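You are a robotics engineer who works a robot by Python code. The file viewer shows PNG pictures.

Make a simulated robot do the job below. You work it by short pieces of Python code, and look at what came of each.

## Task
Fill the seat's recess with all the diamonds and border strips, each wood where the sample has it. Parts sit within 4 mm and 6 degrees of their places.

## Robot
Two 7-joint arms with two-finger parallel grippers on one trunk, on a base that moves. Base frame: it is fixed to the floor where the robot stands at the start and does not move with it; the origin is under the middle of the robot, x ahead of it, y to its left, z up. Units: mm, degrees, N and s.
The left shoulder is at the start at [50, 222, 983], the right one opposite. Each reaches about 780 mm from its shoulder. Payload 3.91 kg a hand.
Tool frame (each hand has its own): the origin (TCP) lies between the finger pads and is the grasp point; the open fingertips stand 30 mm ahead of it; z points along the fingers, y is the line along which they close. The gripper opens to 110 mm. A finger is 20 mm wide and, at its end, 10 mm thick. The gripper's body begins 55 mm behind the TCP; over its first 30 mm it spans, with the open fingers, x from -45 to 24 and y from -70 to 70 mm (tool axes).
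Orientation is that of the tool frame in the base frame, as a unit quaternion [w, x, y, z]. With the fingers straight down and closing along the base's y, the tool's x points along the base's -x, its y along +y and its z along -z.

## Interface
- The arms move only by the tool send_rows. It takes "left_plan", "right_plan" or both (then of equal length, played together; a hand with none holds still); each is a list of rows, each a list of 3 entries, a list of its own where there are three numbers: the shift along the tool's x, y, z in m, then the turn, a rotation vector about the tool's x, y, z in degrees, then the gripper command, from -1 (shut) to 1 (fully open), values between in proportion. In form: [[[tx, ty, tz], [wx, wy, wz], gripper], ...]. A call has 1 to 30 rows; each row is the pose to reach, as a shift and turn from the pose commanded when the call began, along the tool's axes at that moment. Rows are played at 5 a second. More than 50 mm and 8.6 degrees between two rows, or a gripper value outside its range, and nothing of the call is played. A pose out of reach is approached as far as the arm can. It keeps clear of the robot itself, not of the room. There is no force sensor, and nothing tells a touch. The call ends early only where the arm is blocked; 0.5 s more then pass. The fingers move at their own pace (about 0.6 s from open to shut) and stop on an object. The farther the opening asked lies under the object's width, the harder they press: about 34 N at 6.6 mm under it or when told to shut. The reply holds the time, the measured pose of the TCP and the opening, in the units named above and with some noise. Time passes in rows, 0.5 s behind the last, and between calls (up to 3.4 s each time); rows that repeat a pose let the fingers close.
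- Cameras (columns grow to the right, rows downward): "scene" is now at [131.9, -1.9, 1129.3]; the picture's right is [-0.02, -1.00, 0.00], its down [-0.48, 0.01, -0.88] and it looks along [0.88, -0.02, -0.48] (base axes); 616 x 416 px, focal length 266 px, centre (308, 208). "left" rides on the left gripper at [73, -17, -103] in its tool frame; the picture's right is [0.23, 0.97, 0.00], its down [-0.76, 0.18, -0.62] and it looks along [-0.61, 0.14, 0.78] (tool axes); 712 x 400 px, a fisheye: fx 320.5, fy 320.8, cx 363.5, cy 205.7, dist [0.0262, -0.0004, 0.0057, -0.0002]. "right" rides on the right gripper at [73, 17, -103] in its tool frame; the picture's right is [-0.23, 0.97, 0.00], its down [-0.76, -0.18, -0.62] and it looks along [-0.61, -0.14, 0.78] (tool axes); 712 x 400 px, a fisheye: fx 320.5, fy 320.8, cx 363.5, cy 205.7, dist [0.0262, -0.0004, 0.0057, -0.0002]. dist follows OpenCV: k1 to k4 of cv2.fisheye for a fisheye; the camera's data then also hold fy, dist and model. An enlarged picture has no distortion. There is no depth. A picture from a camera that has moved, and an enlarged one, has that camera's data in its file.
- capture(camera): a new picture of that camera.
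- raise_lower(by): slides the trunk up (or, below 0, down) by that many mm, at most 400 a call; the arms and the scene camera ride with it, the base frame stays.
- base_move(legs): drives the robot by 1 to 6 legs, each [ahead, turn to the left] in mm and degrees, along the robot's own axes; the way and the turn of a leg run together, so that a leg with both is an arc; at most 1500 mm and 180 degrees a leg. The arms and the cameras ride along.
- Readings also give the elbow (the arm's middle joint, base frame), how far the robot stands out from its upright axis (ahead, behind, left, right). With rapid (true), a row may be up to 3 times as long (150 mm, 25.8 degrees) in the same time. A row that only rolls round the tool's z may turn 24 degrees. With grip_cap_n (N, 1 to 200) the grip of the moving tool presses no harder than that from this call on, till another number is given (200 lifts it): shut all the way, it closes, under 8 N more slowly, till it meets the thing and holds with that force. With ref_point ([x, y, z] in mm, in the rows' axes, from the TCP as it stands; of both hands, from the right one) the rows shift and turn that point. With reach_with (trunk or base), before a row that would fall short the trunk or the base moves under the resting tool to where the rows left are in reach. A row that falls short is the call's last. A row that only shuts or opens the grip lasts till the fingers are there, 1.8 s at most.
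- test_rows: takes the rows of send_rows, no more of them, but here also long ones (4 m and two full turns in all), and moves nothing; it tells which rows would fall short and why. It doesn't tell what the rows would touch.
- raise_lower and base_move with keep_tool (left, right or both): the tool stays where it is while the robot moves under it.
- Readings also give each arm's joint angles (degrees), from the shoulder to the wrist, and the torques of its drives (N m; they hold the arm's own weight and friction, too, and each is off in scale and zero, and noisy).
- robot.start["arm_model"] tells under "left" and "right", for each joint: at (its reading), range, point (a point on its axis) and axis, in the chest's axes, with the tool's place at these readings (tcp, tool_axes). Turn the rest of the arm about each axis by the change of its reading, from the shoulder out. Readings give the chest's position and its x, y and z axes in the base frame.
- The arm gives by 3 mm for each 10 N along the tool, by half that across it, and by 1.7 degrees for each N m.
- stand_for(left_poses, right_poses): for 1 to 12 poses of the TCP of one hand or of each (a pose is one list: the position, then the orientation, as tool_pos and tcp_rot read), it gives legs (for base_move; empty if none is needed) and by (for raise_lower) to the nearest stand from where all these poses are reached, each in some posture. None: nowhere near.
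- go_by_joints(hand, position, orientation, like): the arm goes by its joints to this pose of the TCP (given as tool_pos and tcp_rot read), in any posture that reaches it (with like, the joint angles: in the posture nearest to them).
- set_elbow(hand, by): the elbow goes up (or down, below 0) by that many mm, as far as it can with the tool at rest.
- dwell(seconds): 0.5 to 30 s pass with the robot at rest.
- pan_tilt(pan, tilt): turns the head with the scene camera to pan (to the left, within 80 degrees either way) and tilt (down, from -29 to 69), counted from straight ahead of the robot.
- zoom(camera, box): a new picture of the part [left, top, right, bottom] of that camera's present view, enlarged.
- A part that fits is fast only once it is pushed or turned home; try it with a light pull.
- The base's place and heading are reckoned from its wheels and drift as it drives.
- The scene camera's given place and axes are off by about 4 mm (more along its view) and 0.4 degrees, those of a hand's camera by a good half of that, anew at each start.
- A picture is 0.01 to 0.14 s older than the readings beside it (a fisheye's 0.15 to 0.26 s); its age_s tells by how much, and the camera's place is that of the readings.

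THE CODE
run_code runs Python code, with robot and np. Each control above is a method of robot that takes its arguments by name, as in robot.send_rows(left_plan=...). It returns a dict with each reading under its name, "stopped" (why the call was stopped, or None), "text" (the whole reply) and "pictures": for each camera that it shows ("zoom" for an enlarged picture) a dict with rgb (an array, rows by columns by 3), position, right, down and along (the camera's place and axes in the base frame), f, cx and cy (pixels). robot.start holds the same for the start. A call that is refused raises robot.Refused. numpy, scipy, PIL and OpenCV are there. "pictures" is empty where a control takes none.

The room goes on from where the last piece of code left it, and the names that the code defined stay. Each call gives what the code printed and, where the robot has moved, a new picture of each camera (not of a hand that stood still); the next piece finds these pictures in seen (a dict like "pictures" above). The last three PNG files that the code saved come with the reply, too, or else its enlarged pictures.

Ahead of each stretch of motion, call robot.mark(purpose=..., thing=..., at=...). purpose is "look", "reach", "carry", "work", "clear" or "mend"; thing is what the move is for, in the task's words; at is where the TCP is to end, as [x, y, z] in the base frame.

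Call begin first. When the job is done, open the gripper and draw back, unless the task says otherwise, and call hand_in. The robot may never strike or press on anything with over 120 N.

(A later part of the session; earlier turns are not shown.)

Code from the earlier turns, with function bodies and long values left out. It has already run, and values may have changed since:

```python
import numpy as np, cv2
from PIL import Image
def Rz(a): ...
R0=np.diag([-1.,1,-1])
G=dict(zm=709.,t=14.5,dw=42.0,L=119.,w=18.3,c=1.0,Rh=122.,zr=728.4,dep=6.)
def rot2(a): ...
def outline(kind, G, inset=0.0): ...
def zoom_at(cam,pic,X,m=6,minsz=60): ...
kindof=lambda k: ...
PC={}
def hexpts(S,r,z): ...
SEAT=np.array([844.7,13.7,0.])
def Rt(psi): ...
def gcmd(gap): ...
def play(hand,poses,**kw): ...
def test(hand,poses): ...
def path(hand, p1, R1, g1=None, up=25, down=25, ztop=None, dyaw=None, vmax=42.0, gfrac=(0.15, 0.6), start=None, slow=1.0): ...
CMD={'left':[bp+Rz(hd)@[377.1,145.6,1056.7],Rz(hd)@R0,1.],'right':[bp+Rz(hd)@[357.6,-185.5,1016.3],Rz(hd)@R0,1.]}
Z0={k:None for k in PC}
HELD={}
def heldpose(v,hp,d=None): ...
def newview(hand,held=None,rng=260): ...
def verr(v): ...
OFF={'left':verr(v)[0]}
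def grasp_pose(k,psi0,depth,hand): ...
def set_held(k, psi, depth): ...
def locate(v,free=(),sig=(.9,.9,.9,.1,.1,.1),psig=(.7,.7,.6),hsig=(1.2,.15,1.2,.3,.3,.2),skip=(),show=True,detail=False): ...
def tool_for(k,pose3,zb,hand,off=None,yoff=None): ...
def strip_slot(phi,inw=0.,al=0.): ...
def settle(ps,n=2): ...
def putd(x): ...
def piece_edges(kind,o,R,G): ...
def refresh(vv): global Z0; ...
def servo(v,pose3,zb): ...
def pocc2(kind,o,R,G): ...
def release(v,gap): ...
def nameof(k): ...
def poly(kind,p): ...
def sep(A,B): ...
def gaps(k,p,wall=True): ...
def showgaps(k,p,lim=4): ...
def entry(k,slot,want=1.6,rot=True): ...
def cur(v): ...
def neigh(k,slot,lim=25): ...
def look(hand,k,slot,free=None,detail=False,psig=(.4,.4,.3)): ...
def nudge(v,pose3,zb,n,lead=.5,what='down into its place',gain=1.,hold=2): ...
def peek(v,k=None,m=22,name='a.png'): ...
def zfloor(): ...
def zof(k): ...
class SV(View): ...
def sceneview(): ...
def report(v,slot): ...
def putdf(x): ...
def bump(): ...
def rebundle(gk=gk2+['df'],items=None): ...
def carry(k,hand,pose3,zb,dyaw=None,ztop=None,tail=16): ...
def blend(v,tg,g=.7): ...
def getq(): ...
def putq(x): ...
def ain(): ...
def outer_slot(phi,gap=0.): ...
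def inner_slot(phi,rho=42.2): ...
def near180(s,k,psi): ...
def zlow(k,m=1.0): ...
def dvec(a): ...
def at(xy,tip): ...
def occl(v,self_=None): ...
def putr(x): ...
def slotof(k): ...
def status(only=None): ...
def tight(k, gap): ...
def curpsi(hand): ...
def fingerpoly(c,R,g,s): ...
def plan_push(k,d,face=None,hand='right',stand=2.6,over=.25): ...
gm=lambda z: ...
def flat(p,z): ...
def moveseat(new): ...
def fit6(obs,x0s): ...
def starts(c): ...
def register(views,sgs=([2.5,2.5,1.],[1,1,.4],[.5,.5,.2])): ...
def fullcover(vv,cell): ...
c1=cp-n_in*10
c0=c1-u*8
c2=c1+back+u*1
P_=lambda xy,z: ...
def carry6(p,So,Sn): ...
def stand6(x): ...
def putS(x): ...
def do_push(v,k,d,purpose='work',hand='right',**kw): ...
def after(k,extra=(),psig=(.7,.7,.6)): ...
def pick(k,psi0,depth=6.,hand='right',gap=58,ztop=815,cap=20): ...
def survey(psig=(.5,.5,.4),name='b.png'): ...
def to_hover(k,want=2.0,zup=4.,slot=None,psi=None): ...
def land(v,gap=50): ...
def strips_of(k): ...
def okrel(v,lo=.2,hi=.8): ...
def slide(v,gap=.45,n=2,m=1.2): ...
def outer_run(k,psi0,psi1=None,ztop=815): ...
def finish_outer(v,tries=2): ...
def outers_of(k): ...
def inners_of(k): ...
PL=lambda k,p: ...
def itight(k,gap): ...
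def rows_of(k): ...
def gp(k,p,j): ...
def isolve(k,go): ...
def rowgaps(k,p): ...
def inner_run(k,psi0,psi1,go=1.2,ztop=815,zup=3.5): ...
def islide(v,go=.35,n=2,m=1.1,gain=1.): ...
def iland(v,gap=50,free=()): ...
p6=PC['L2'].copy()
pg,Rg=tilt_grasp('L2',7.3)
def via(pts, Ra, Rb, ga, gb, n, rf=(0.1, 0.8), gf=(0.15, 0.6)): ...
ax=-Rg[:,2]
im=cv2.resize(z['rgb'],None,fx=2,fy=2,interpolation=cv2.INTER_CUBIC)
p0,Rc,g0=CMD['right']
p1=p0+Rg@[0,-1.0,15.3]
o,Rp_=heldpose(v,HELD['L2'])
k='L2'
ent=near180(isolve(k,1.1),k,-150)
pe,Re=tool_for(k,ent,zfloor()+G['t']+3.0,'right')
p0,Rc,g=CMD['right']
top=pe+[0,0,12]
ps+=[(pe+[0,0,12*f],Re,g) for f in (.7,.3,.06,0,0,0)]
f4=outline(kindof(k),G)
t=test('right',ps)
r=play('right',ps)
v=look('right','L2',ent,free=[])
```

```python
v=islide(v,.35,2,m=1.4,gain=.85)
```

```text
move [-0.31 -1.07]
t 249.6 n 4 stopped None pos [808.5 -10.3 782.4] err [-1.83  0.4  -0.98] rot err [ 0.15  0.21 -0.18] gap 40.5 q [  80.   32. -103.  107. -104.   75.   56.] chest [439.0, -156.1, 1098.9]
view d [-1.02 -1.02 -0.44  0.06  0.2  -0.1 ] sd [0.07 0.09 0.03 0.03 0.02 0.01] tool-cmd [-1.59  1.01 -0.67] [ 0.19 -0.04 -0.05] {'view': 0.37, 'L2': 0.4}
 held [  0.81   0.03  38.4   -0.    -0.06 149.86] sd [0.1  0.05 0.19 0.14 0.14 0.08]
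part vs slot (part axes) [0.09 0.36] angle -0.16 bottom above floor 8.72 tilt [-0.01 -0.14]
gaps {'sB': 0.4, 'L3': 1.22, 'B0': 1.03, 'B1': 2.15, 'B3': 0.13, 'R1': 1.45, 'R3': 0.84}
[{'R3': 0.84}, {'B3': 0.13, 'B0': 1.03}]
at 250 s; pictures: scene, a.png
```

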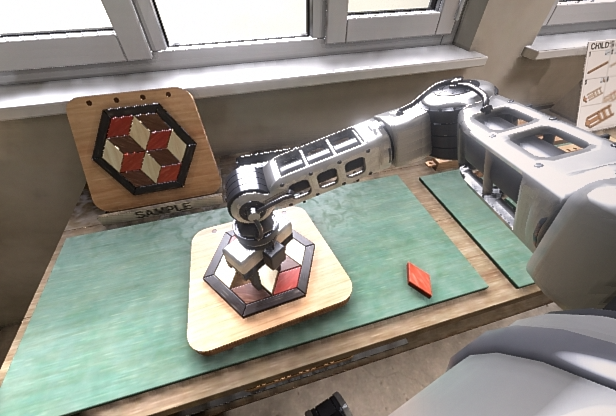

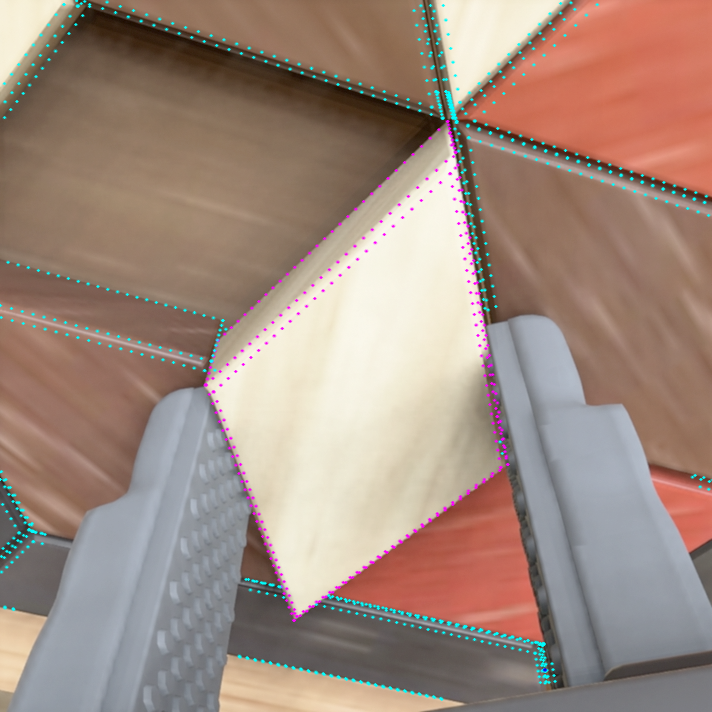

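```python
def last_room(v):
    c=cur(v)[0]; sp=PC['L2'].copy(); PC['L2']=c.copy(); Z0['L2']='in'; g=rowgaps('R2',isolve('R2',1)); PC['L2']=sp; Z0['L2']='held'; return g
g=last_room(v); print(g)
if min(min(d.values()) for d in g)<.7:
    v=islide(v,.35,1,m=1.3,gain=.8); print(last_room(v))
else: peek(v)
```

```text
[{'B3': 0.95, 'B1': 0.95}, {'L0': 0.67, 'L2': 0.67}]
move [-0.12 -0.44]
t 250.3 n 3 stopped None pos [809.9 -10.  784. ] err [-0.55  1.02  0.25] rot err [0.2  0.11 0.07] gap 40.5 q [  81.   32. -103.  107. -103.   75.   55.] chest [439.0, -156.1, 1098.9]
view d [-0.74  0.03 -0.28  0.14  0.15 -0.18] sd [0.07 0.09 0.03 0.03 0.02 0.01] tool-cmd [-0.77  1.33 -0.15] [ 0.21 -0.04  0.33] {'view': 0.37, 'L2': 0.4}
 held [  0.86   0.02  38.23  -0.02  -0.05 149.97] sd [0.1  0.05 0.18 0.14 0.13 0.08]
part vs slot (part axes) [1.   0.06] angle 0.49 bottom above floor 9.77 tilt [-0.03 -0.17]
gaps {'sB': 1.28, 'L3': 0.69, 'B0': 0.3, 'B1': 1.63, 'B3': 1.09, 'R1': 0.61, 'R3': 0.86}
[{'R3': 0.86}, {'B3': 1.09, 'B0': 0.3}]
[{'B3': 0.94, 'B1': 0.94}, {'L0': 0.6, 'L2': 0.6}]
at 250 s; pictures: scene, a.png
```

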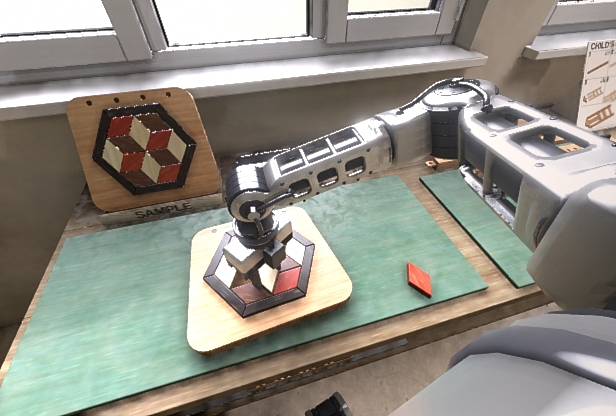

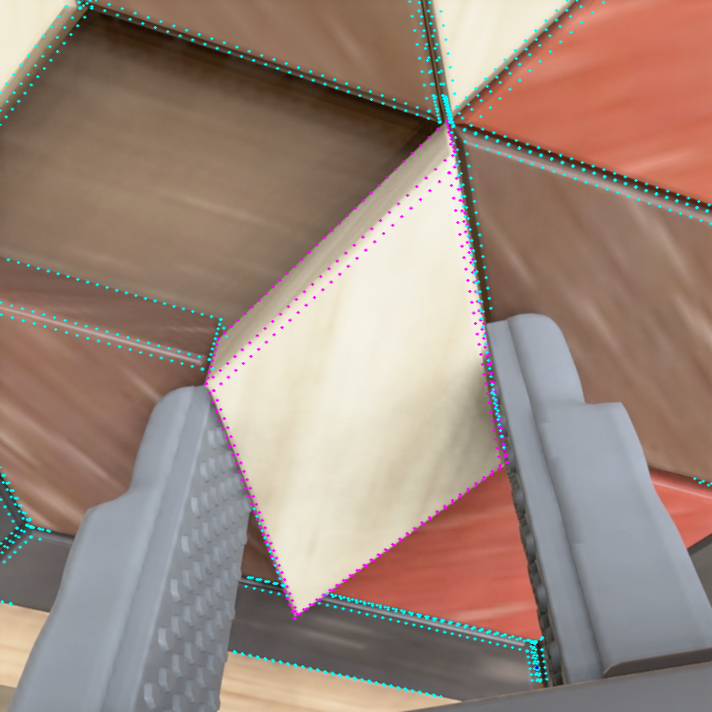

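```python
v=iland(v); print(rowgaps('R2',isolve('R2',1.)))
```

```text
t 250.9 n 1 stopped None pos [810.  -10.  784.1] err [-0.45  1.02  0.35] rot err [0.2  0.11 0.07] gap 50.1 q [  81.   32. -103.  107. -103.   75.   55.] chest [439.0, -156.1, 1098.9]
view d [-0.55 -0.04 -0.3   0.15  0.12 -0.14] sd [0.07 0.09 0.03 0.03 0.02 0.01] tool-cmd [-0.63  1.33 -0.09] [ 0.23 -0.05  0.27] {'view': 0.35, 'L2': 0.38}
 moved L2 [ 0.31  1.25 -1.1 ]
L2 [1.72 0.7 ] -0.87 {'sB': 2.14, 'L3': 0.12, 'B0': 0.4, 'B1': 1.04, 'B3': 0.21, 'R1': 0.34, 'R3': 2.12}
landed [0.85 0.96] tool jump [0.14 0.   0.06] [ 0.02 -0.01 -0.06]
[{'R3': 2.12}, {'B3': 0.21, 'B0': 0.4}]
[{'B3': 0.93, 'B1': 0.93}, {'L0': -0.09, 'L2': -0.09}]
at 251 s; pictures: scene, right, a.png
```

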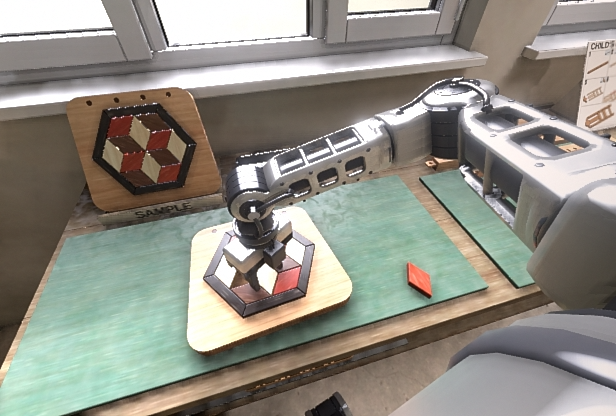

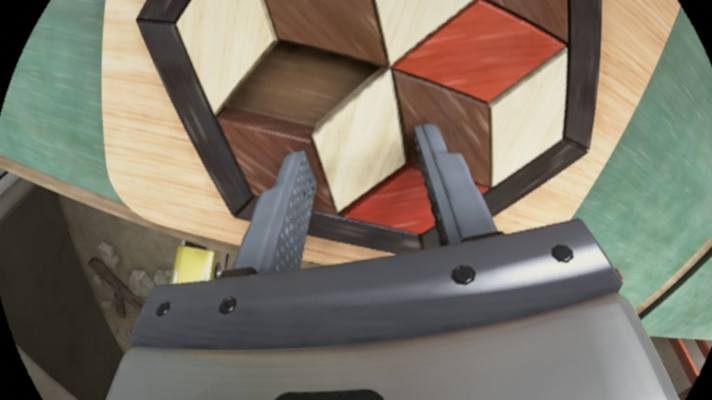

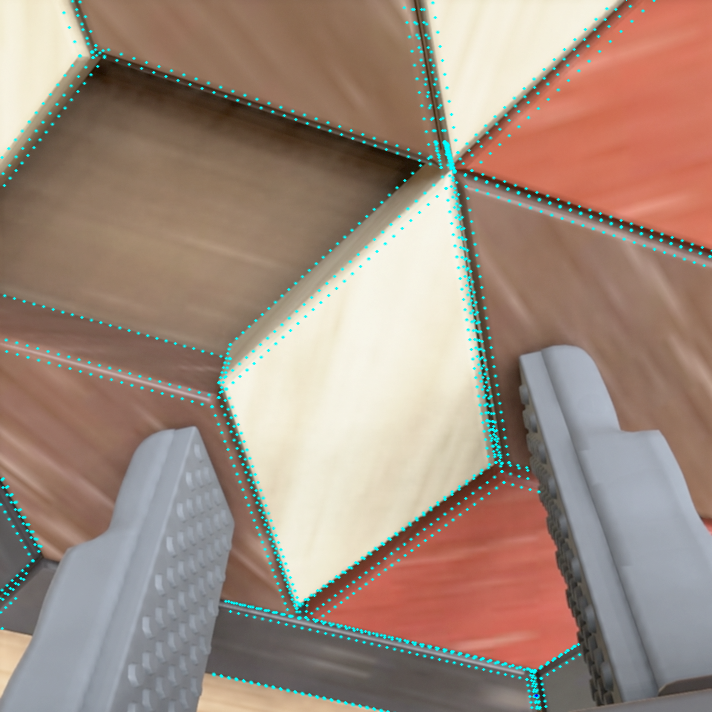

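```python
c=PC['L2'].copy(); tg=isolve('L2',0.); d=(tg-c)[:2]; print('need',rot2(-SEAT[2])@d)
o=plan_push('L2',d); print(o)
_,i,g,c0,c1,c2,cl,flatc,ang=o
from PIL import ImageDraw
im=Image.new('RGB',(800,800),'white'); dr=ImageDraw.Draw(im)
def px(q): s=rot2(-SEAT[2])@(np.array(q[:2])-SEAT[:2]); return (400-(s[1]-15)*5,400-(s[0]+25)*5)
for j in PC:
    if Z0[j]=='in': dr.polygon([px(q) for q in PL(j,PC[j])],outline='black'); dr.text(px(PC[j]),j,fill='black')
for cc,col in((c0,'green'),(c1,'blue'),(c2,'red')):
    for s_ in(-1,1): dr.polygon([px(q) for q in fingerpoly(cc,CMD['right'][1],g,s_)],outline=col)
im.save('a.png')
```

```text
need [-2.23 -1.33]
None
Traceback (most recent call last):
  File "code144", line 3, in <module>
    _,i,g,c0,c1,c2,cl,flatc,ang=o
    ^^^^^^^^^^^^^^^^^^^^^^^^^^^
TypeError: cannot unpack non-iterable NoneType object
at 251 s; pictures: none, as the robot has not moved
```

```python
hc=isolve('R2',1.)[:2]; e,_=verr(v); p0,Rc,g0=CMD['right']; zt=zfloor()+G['t']
at_=lambda xy,tip:np.r_[xy,tip+30]-e
p1=at_(hc,zt+4.5)
ps=[(p0+(p1-p0)*[f,f,0]+[0,0,(p1-p0)[2]*h+b],Rc,-1.) for f,h,b in ((.05,1,1),(.3,1,2),(.68,1,2),(.95,1,1),(1,1,0),(1,1,0))]
robot.mark(purpose='reach',thing='the light diamond, to push it home',at=p1.tolist()); r=play('right',ps)
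v=newview('right'); locate(v,skip=['R2']); o,Rtl=v.tool(); print('tip vs hole',rot2(-SEAT[2])@((o+Rtl@[0,0,30])[:2]-hc),(o+Rtl@[0,0,30])[2]-zt)
sv=sceneview(); c=PC['L2'].copy(); locate(sv,free=['L2'],skip=['R2'],psig=(.5,.5,.5)); print(rowgaps('L2',PC['L2'])); PC['L2']=(PC['L2']+c)/2
peek(v,'L2',45)
```

```text
t 252.5 n 6 stopped None pos [808.7  33.2 786.2] err [-2.68  0.96 -0.17] rot err [-0.06  0.1   0.17] gap 0.4 q [  80.   24. -102.   98. -101.   76.   54.] chest [439.0, -156.1, 1098.9]
view d [ 0.57 -0.92 -0.34  0.    0.07 -0.05] sd [0.07 0.09 0.04 0.03 0.02 0.01] tool-cmd [-1.17  1.35 -0.42] [0.   0.06 0.16] {'view': 0.35}
tip vs hole [-0.49  0.29] 4.16738037946709
view d [-0.4  -0.49 -0.27 -0.06 -0.03 -0.11] sd [0.31 0.23 0.11 0.02 0.03 0.02] tool-cmd [0. 0. 0.] [0. 0. 0.] {'view': 0.22, 'L2': 0.31}
 moved L2 [ 0.01 -0.31 -0.07]
[{'R3': 1.79}, {'B3': 0.34, 'B0': 0.17}]
at 253 s; pictures: scene, right, a.png
```

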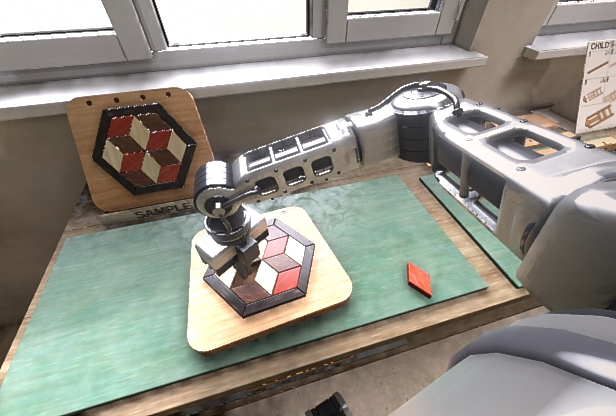

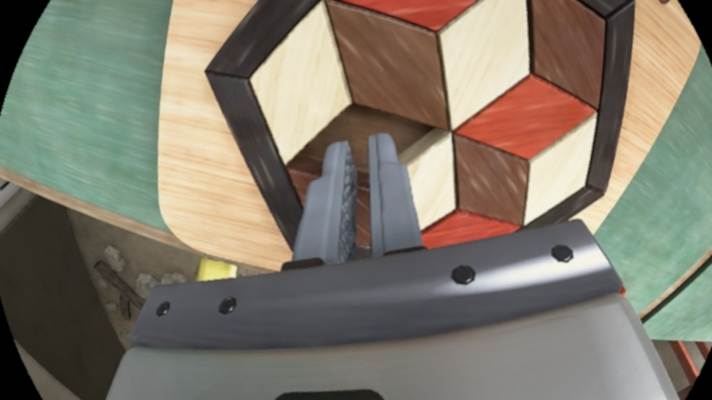

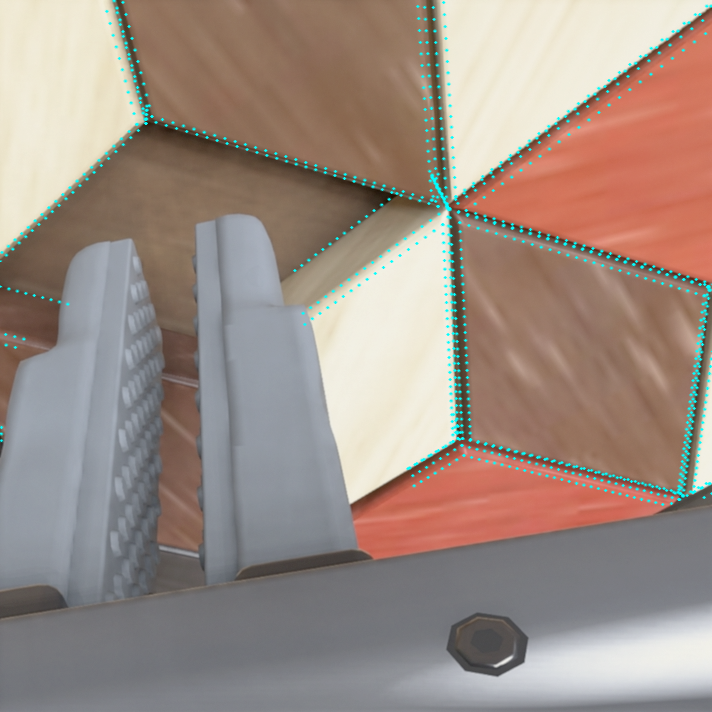

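```python
U=lambda a:np.array([np.cos(np.radians(a+SEAT[2])),np.sin(np.radians(a+SEAT[2]))])
e=np.array([-1.1,1.2,-.5]); n60=U(60); need=gp('L2',PC['L2'],'R3')+.15; print('need',need)
nf=n60@PC['L2'][:2]+G['dw']/2+13.3
solve=lambda nn,X:np.linalg.solve(np.array([n60,U(0)]),[nn,U(0)@hc+X])
c1=solve(nf+1.5,2.); c2=c1+U(210)*(1.5+need+.6)/np.cos(np.pi/6); cb=c2-U(210)*2+U(90)*3.5
for c in (hc,c1,c2,cb):
    sq=np.vstack([fingerpoly(c,Rc,0,s_) for s_ in(-1,1)]); from scipy.spatial import ConvexHull; sq=sq[ConvexHull(sq).vertices]
    print(np.round(rot2(-SEAT[2])@(c-hc),1),{j:round(float(sep(sq,PL(j,PC[j]))),1) for j in ('L2','B3','B1','L0','B0')})
p0=CMD['right'][0]; zp=zt-8
ps=[(at_(hc+(c1-hc)*.1,zt),Rc,-1.),(at_(hc+(c1-hc)*.4,zt-6),Rc,-1.),(at_(c1,zp),Rc,-1.)]+[(at_(c1+(c2-c1)*f,zp),Rc,-1.) for f in (.45,.8,1,1,1)]+[(at_(cb,zp),Rc,-1.)]*2
robot.mark(purpose='work',thing='the light diamond, pushed home',at=at_(c2,zp).tolist()); r=play('right',ps)
PC['L2']=isolve('L2',.3); bump()
v=newview('right'); locate(v,free=['L2','R3'],skip=['R2'],psig=(.7,.7,.6)); print(rowgaps('L2',PC['L2']),rowgaps('R2',isolve('R2',1.))); peek(v,'L2',45)
```

```text
need 2.1051508285445393
[0. 0.] {'L2': 6.4, 'B3': 7.1, 'B1': 7.1, 'L0': 6.2, 'B0': 32.3}
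[ 2. -8.] {'L2': 0.5, 'B3': 9.1, 'B1': 5.1, 'L0': 12.1, 'B0': 24.3}
[ -2.2 -10.4] {'L2': -3.7, 'B3': 4.9, 'B1': 9.3, 'L0': 16.3, 'B0': 24.3}
[-0.5 -5.9] {'L2': 1.0, 'B3': 6.6, 'B1': 7.6, 'L0': 11.5, 'B0': 27.3}
t 254.7 n 10 stopped None pos [813.6  28.2 771.6] err [-0.58  1.31 -2.68] rot err [0.   0.   0.07] gap 0.4 q [  79.   25. -102.   97. -102.   75.   53.] chest [439.0, -156.1, 1098.9]
view d [ 1.67  1.87  0.52 -0.04  0.04 -0.01] sd [0.06 0.09 0.04 0.04 0.02 0.01] tool-cmd [-0.11 -0.76 -1.62] [-0.09  0.12  0.07] {'view': 0.37, 'L2': 0.39, 'R3': 0.21}
 moved L2 [ 1.63 -0.13 -0.47]
 moved R3 [ 0.1   0.05 -0.11]
[{'R3': 0.11}, {'B3': 1.9, 'B0': -0.91}] [{'B3': 0.95, 'B1': 0.95}, {'L0': 0.98, 'L2': 0.98}]
at 255 s; pictures: scene, right, a.png
```

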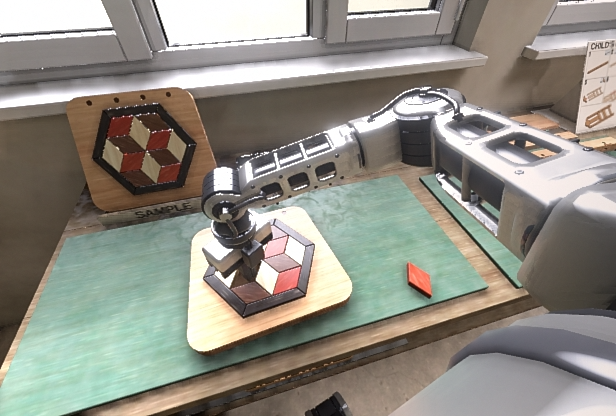

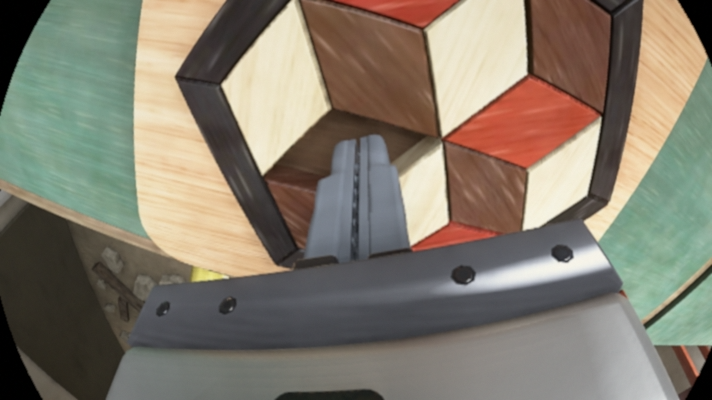

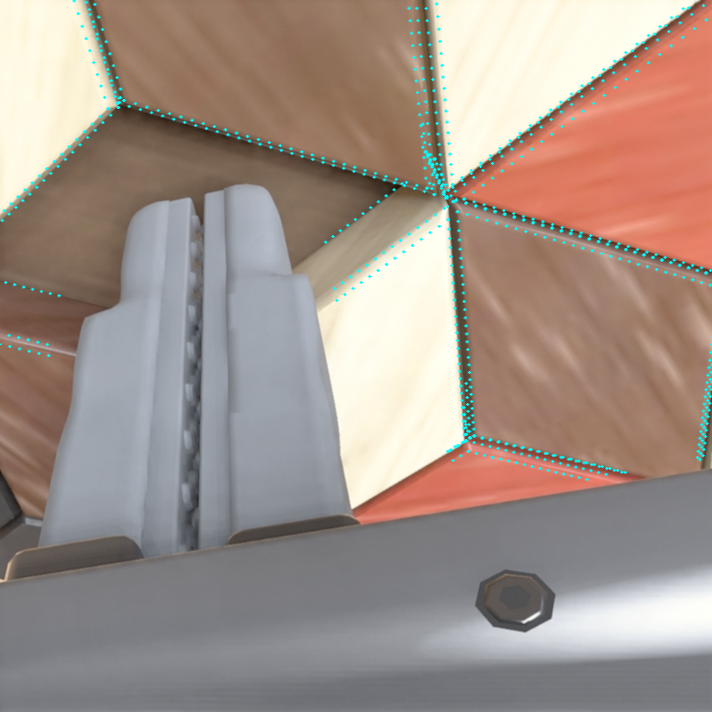

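```python
PC['L2']=isolve('L2',.11); k='R2'; depth=7.0
o=OFF['right'].copy(); OFF['right']=np.array([-.8,1.,-1.2]); p,R,psi=grasp_pose(k,-152,depth,'right'); OFF['right']=o
p0,Rc,g=CMD['right']; bk=np.r_[U(90)*2,0]
ps=[(p0+bk+[0,0,3],Rc,g),(p0+bk+[0,0,12],Rc,g),(p0+bk+[0,0,22],Rc,g)]
ps+=path('right',p,R,gcmd(58),ztop=815,start=ps[-1],gfrac=(.2,.55)); ps+=[ps[-1],(p,R,-1.)]
for q in ps: print(np.round(q[0]),round(q[2],2))
t=test('right',ps); assert t=='every row is in reach',t
robot.mark(purpose='reach',thing=nameof(k),at=p.tolist())
r=play('right',ps,grip_cap_n=26); P0=PC[k].copy(); set_held(k,psi,depth)
v=newview('right',k); locate(v,hsig=(1.,.12,1.,.12,.12,.2)); print('part now',*cur(v),'was',P0)
assert 39.5<r['right_finger_gap']<41.5 and 37<HELD[k][2]<42.8
old={j:PC[j].copy() for j in PC}; S_old=SEAT.copy()
sv=sceneview(); hole=['B3','L2','B1','L0']; locate(sv,free=hole,psig=(.3,.3,.25),skip=['R2']); status(hole)
print(rowgaps('R2',isolve('R2',.3)))
z=zoom_at('scene',sv.cp(),hexpts(SEAT,122,745),3); Image.fromarray(z['rgb']).resize((1232,832),Image.LANCZOS).save('b.png')
```

```text
[813.  29. 777.] -1.0
[813.  29. 786.] -1.0
[813.  29. 796.] -1.0
[814.  23. 807.] -1.0
[817.   0. 814.] -1.0
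[822. -36. 815.] -0.98
[827. -77. 815.] -0.76
[ 832. -117.  815.] -0.43
[ 838. -158.  815.] -0.11
[ 843. -198.  815.] 0.05
[ 848. -239.  815.] 0.05
[ 853. -279.  815.] 0.05
[ 858. -309.  805.] 0.05
[ 858. -314.  782.] 0.05
[ 858. -314.  766.] 0.05
[ 858. -314.  758.] 0.05
[ 858. -314.  758.] 0.05
[ 858. -314.  758.] -1.0
t 259.5 n 18 stopped None pos [ 857.3 -314.9  754.6] err [-0.88 -0.43 -3.57] rot err [-0.21  0.15 -0.24] gap 40.2 q [  76.   93. -112.  128. -114.   62.   21.] chest [438.9, -155.8, 1097.0]
view d [-0.  0.  0.  0. -0.  0.] sd [0.9 0.9 0.9 0.1 0.1 0.1] tool-cmd [ 0.47  1.33 -3.04] [-0.16  0.29 -0.22] {'R2': 0.39}
 held [ -0.18   0.03  38.35  -0.03  -0.05 150.05] sd [0.12 0.05 0.22 0.11 0.12 0.1 ]
part now [ 858.37 -313.41   25.35] 716.7828209024102 was [ 857.38 -313.47   25.52]
view d [ 0.57 -0.1  -0.06 -0.04 -0.1  -0.05] sd [0.28 0.22 0.11 0.02 0.03 0.02] tool-cmd [0. 0. 0.] [0. 0. 0.] {'view': 0.31, 'B3': 0.25, 'L2': 0.32, 'B1': 0.31, 'L0': 0.24}
 moved B3 [-0.15  0.37  0.1 ]
 moved L2 [ 0.1  -0.12 -0.1 ]
 moved B1 [0.12 0.15 0.11]
 moved L0 [ 0.   -0.22  0.06]
L0 [-0.32 -0.88] 0.01 {'sA': 0.5, 'sD': 0.5, 'B1': -0.01, 'B3': 1.29, 'R0': 1.07}
L2 [-0.3 -0.7] -0.23 {'sB': 0.11, 'L3': 1.95, 'B0': 0.58, 'B1': 3.04, 'B3': 1.08, 'R1': 1.74, 'R3': -0.02}
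B1 [-0.04  0.55] 0.07 {'sD': -0.28, 'L0': -0.01, 'L2': 3.04, 'L3': 1.03, 'B0': 1.64, 'R0': -0.07, 'R1': 1.83}
B3 [ 0.12 -0.3 ] 0.07 {'sA': 0.17, 'sB': -0.04, 'L0': 1.29, 'L2': 1.08, 'R3': 1.61}
[{'B3': 1.03, 'B1': 1.03}, {'L0': 1.01, 'L2': 1.01}]
at 260 s; pictures: scene, right, b.png
```

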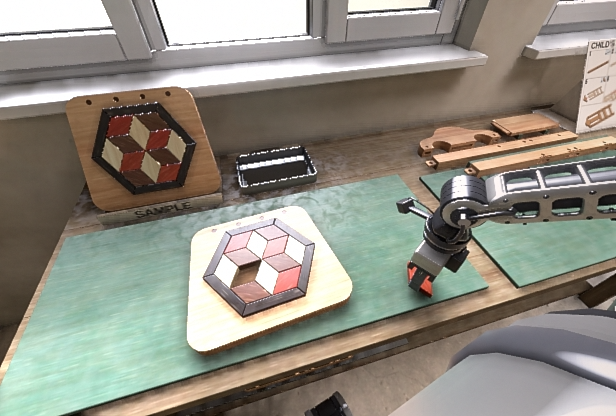

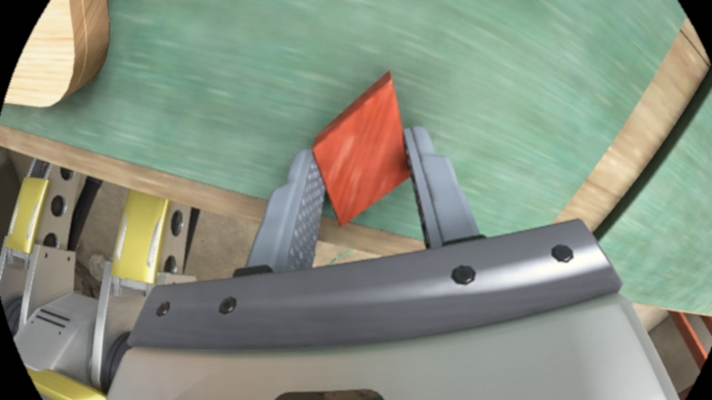

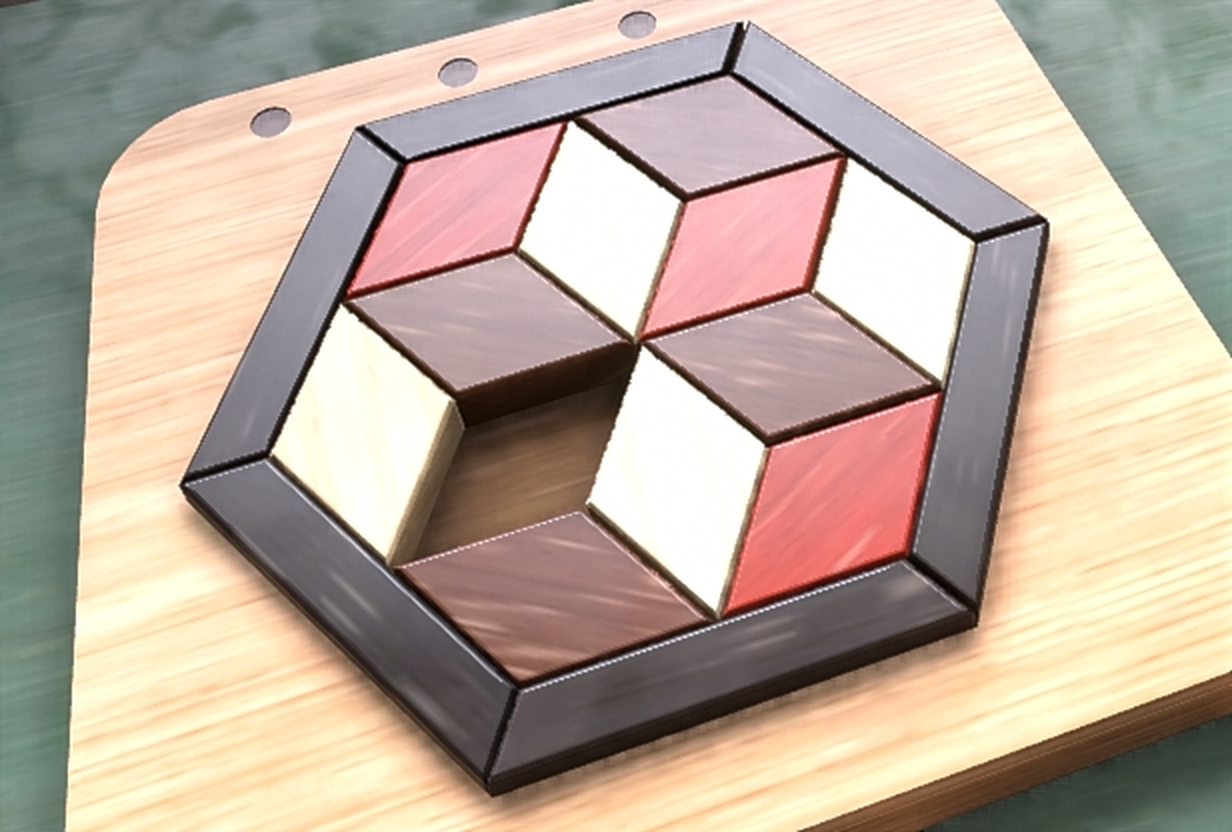

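```python
for j in hole: PC[j]=(PC[j]+old[j])/2
OFF['right']=np.array([-.9,1.0,-1.0])
ent=near180(isolve(k,1.),k,-210); print('entry',rowgaps(k,ent),showgaps(k,ent))
r=carry(k,'right',ent,zfloor()+G['t']+3.2); assert r['right_finger_gap']>39
v=look('right',k,ent,free=[]); print(rowgaps(k,cur(v)[0])); peek(v,m=30)
```

```text
entry [{'B3': 1.0, 'B1': 1.0}, {'L0': 1.05, 'L2': 1.05}] {'sA': 1.19, 'L0': 1.05, 'L2': 1.05, 'L3': 1.34, 'B0': 1.01, 'B1': 1.0, 'B3': 1.0, 'R1': 0.91}
t 263.4 n 19 stopped None pos [811.8  34.2 792.2] err [-0.7   2.78 -2.13] rot err [-0.23  0.    0.28] gap 40.2 q [  82.   24. -101.   98. -100.   77.  113.] chest [438.9, -155.7, 1095.0]
view d [ 0.3   0.66 -0.32  0.07  0.02 -0.03] sd [0.07 0.1  0.04 0.03 0.02 0.01] tool-cmd [-0.85  2.28 -1.96] [-0.24 -0.01  0.23] {'view': 0.37, 'R2': 0.42}
 held [ -0.15   0.05  38.38  -0.04  -0.05 150.03] sd [0.1  0.04 0.18 0.14 0.14 0.07]
part vs slot (part axes) [-0.51  0.98] angle 0.20 bottom above floor 18.38 tilt [0.04 0.27]
gaps {'sA': 0.69, 'L0': -0.08, 'L2': 2.11, 'L3': 1.15, 'B0': 1.52, 'B1': 0.33, 'B3': 1.52, 'R1': 1.27}
[{'B3': 1.52, 'B1': 0.33}, {'L0': -0.08, 'L2': 2.11}]
at 263 s; pictures: scene, right, a.png
```

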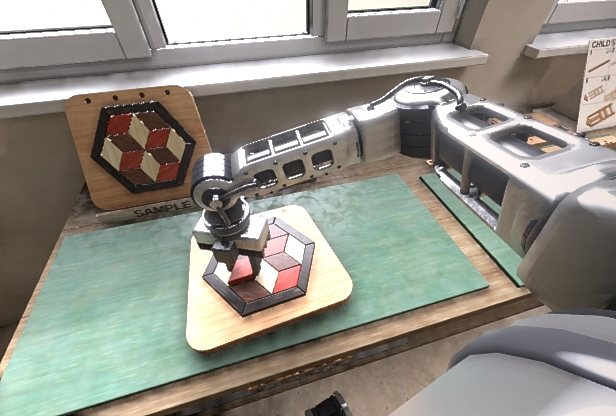

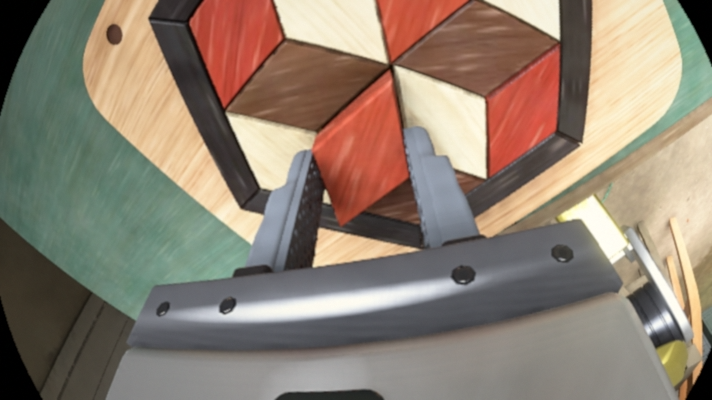

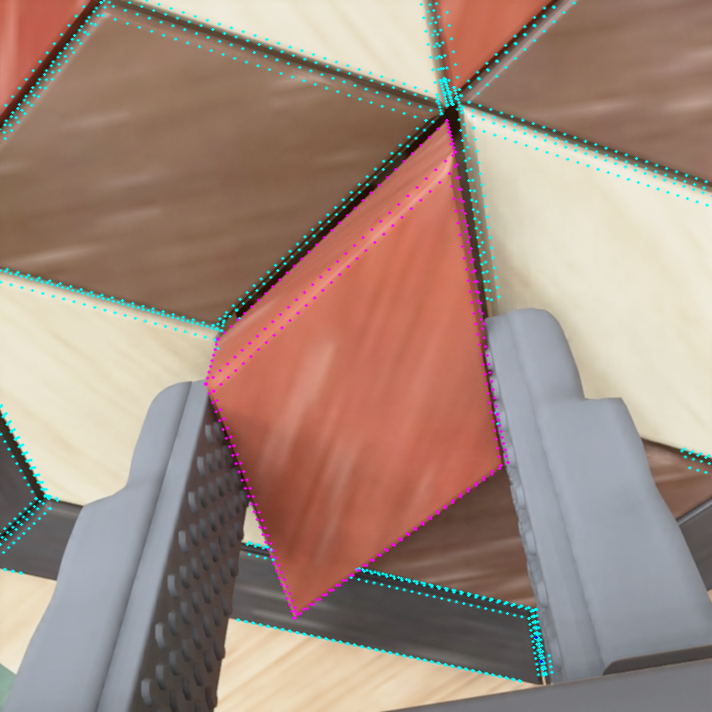

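```python
nudge(v,blend(v,ent,.55),zlow('R2',1.0),4,lead=.4)
v=look('right','R2',ent,free=[]); print(rowgaps('R2',cur(v)[0])); peek(v,m=30)
```

```text
t 264.7 n 6 stopped None pos [812.9  30.9 783.4] err [ 0.45  0.24 -1.34] rot err [-0.23  0.12 -0.18] gap 40.2 q [  80.   24. -101.   98. -101.   77.  114.] chest [438.9, -155.7, 1095.0]
view d [-1.02  2.1  -0.24  0.08 -0.   -0.01] sd [0.07 0.09 0.04 0.03 0.02 0.01] tool-cmd [-0.35  1.62 -1.46] [-0.23 -0.03 -0.19] {'view': 0.37, 'R2': 0.36}
 held [  0.04   0.08  38.21   0.04  -0.   150.01] sd [0.11 0.05 0.19 0.14 0.14 0.08]
part vs slot (part axes) [0.82 0.1 ] angle -0.34 bottom above floor 9.47 tilt [-0.03  0.19]
gaps {'sA': 2.01, 'L0': 1.16, 'L2': 0.63, 'L3': 1.06, 'B0': 0.19, 'B1': 0.43, 'B3': 1.43, 'R1': 0.63}
[{'B3': 1.43, 'B1': 0.43}, {'L0': 1.16, 'L2': 0.63}]
at 265 s; pictures: scene, right, a.png
```

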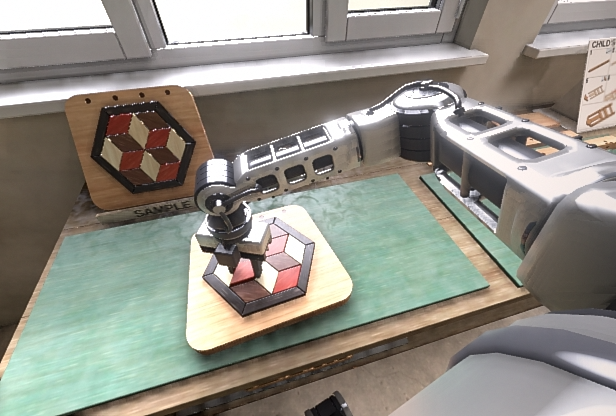

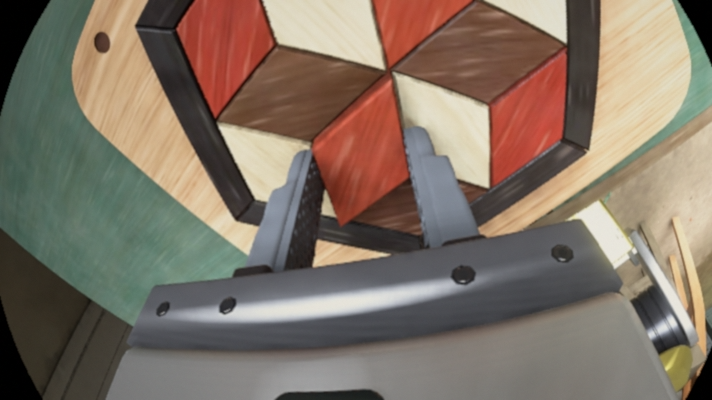

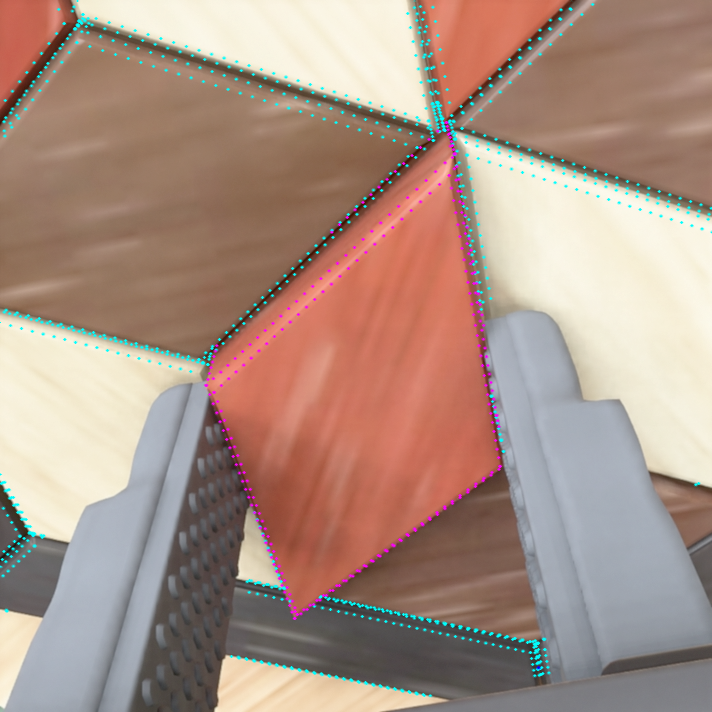

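```python
v=iland(v)
```

```text
t 265.3 n 1 stopped None pos [812.9  30.8 783.4] err [ 0.45  0.14 -1.34] rot err [-0.23  0.12 -0.18] gap 50.2 q [  80.   24. -101.   98. -101.   77.  114.] chest [438.9, -155.7, 1095.0]
view d [-0.65  1.68  0.1   0.07  0.01 -0.05] sd [0.07 0.09 0.04 0.03 0.02 0.01] tool-cmd [-0.39  1.21 -1.96] [-0.21 -0.01 -0.15] {'view': 0.34, 'R2': 0.34}
 moved R2 [-0.17 -0.63 -0.22]
R2 [ 0.04 -1.99] -0.6 {'sA': 2.21, 'L0': 1.66, 'L2': -0.14, 'L3': 1.62, 'B0': -0.01, 'B1': 0.83, 'B3': 0.95, 'R1': 1.2}
landed [-0.44 -0.48] tool jump [-0.04 -0.41 -0.5 ] [0.02 0.02 0.04]
[{'B3': 0.95, 'B1': 0.83}, {'L0': 1.66, 'L2': -0.14}]
at 265 s; pictures: scene, right, a.png
```

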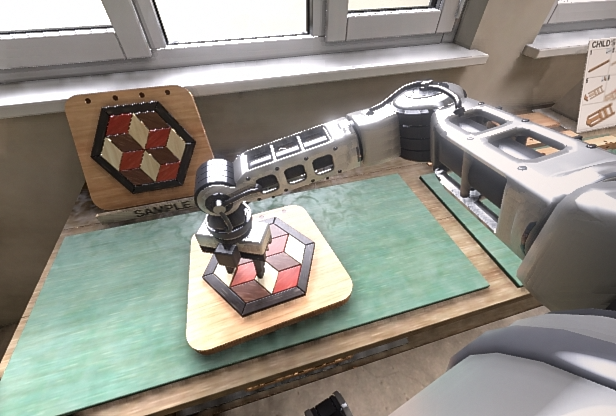

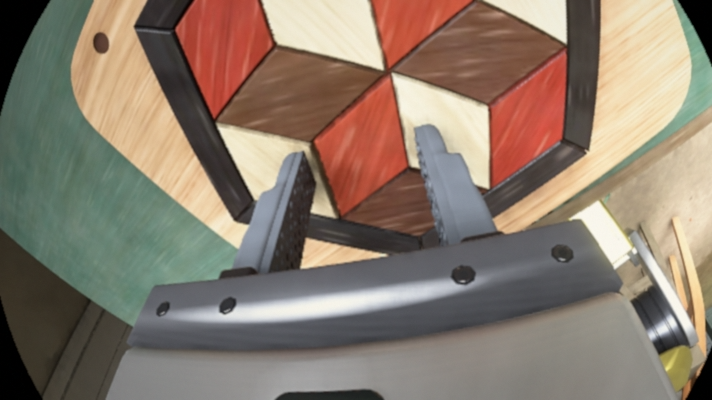

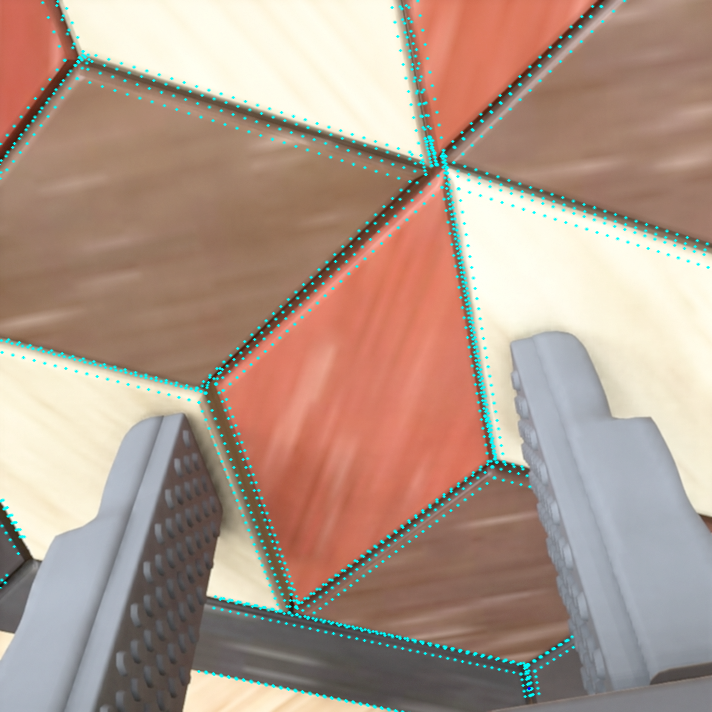

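```python
p0,Rc,g=CMD['right']; p1=np.array([880.,-190.,880.])
ps=via([p0,p0+[0,0,70],p0+[0,0,110],p1+[-20,70,5],p1],Rc,Rt(-170),g,1.,12,rf=(.25,.95),gf=(.3,.7)); ps=settle(ps,2)
print([np.round(q[0]).tolist() for q in ps[:5]])
t=test('right',ps); assert t=='every row is in reach',t
robot.mark(purpose='clear',thing='the filled seat',at=p1.tolist()); r=play('right',ps)
sv=survey(name='b.png')
z=zoom_at('scene',sv.cp(),hexpts(SEAT,122,745),3); A=Image.fromarray(z['rgb']).resize((1232,832),Image.LANCZOS); A.save('b.png')
z3=robot.zoom(camera='scene',box=[55,80,235,225])['pictures']['zoom']; Image.fromarray(z3['rgb']).resize((1232,832),Image.LANCZOS).save('a.png')
```

```text
[[812.0, 31.0, 791.0], [813.0, 30.0, 807.0], [814.0, 27.0, 830.0], [818.0, 13.0, 856.0], [827.0, -16.0, 873.0]]
t 268.2 n 14 stopped None pos [ 877.5 -189.2  879.3] err [-2.5  0.8 -0.7] rot err [ 0.25 -0.03 -0.18] gap 110.0 q [ 90.  73. -96. 127. -94.  85.  52.] chest [439.2, -156.1, 1096.8]
scene d [-0.16  0.21 -0.27 -0.01 -0.03 -0.03]
sA [-0.15 -0.35] -0.11 {'sB': 0.4, 'sD': 0.18, 'L0': 0.98, 'B3': 0.19, 'R2': 1.95, 'w1': 0.91, 'w2': 0.12, 'w3': 0.3}
sB [-0.04  0.31] 0.06 {'sA': 0.4, 'sC': 0.68, 'L2': 0.49, 'B3': 0.2, 'R3': 0.27, 'w2': 0.18, 'w3': -0.1, 'w4': 0.76}
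sC [0.04 0.57] -0.11 {'sB': 0.68, 'sE': 0.01, 'L1': -0.34, 'B0': 0.81, 'R3': -0.47, 'w3': 0.57, 'w4': 0.4, 'w5': 0.92}
sD [-0.71  0.15] 0.25 {'sA': 0.18, 'sF': 0.54, 'L0': 0.25, 'B1': -0.0, 'R0': 0.8, 'w0': 1.11, 'w1': -0.03, 'w2': 0.1}
sE [-0.87  0.01] -0.22 {'sC': 0.01, 'sF': 2.15, 'L1': 0.37, 'B2': 0.09, 'R1': 0.06, 'w0': 1.27, 'w4': 0.15, 'w5': 0.22}
sF [-0.25  0.81] 0.42 {'sD': 0.54, 'sE': 2.15, 'L3': 0.5, 'B2': 0.08, 'R0': 0.48, 'w0': -0.18, 'w1': 0.07, 'w5': 1.16}
L0 [ 0.68 -1.18] 0.34 {'sA': 0.98, 'sD': 0.25, 'B1': -0.79, 'B3': 2.17, 'R0': 0.48, 'R2': 1.82}
L1 [-0.79  0.72] 0.09 {'sC': -0.34, 'sE': 0.37, 'B0': -0.0, 'B2': 1.71, 'R1': 0.5, 'R3': 0.7}
L2 [-0.11 -1.1 ] -0.47 {'sB': 0.49, 'L3': 2.45, 'B0': 0.1, 'B1': 3.32, 'B3': 1.36, 'R1': 1.62, 'R2': 0.31, 'R3': -0.11}
L3 [-0.18  0.34] 0.29 {'sF': 0.5, 'L2': 2.45, 'B0': 0.95, 'B1': 1.21, 'B2': 0.95, 'R0': -0.26, 'R1': 1.38, 'R2': 1.87}
B0 [0.8  0.41] -0.22 {'sC': 0.81, 'L1': -0.0, 'L2': 0.1, 'L3': 0.95, 'B1': 1.74, 'R1': 0.02, 'R2': 0.24, 'R3': 1.6}
B1 [-0.16  0.49] 0.11 {'sD': -0.0, 'L0': -0.79, 'L2': 3.32, 'L3': 1.21, 'B0': 1.74, 'R0': 0.21, 'R1': 2.25, 'R2': 1.04}
B2 [-0.54  0.17] -0.37 {'sE': 0.09, 'sF': 0.08, 'L1': 1.71, 'L3': 0.95, 'R0': 1.54, 'R1': 0.64}
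B3 [ 0.18 -0.35] -0.03 {'sA': 0.19, 'sB': 0.2, 'L0': 2.17, 'L2': 1.36, 'R2': 0.72, 'R3': 1.46}
R0 [-1.06 -0.56] 0.02 {'sD': 0.8, 'sF': 0.48, 'L0': 0.48, 'L3': -0.26, 'B1': 0.21, 'B2': 1.54}
R1 [-0.22 -0.2 ] -0.09 {'sE': 0.06, 'L1': 0.5, 'L2': 1.62, 'L3': 1.38, 'B0': 0.02, 'B1': 2.25, 'B2': 0.64, 'R2': 1.33}
R2 [-0.17 -1.97] -0.33 {'sA': 1.95, 'L0': 1.82, 'L2': 0.31, 'L3': 1.87, 'B0': 0.24, 'B1': 1.04, 'B3': 0.72, 'R1': 1.33}
R3 [0.33 0.02] -0.22 {'sB': 0.27, 'sC': -0.47, 'L1': 0.7, 'L2': -0.11, 'B0': 1.6, 'B3': 1.46}
at 268 s; pictures: scene, right, b.png, a.png
```

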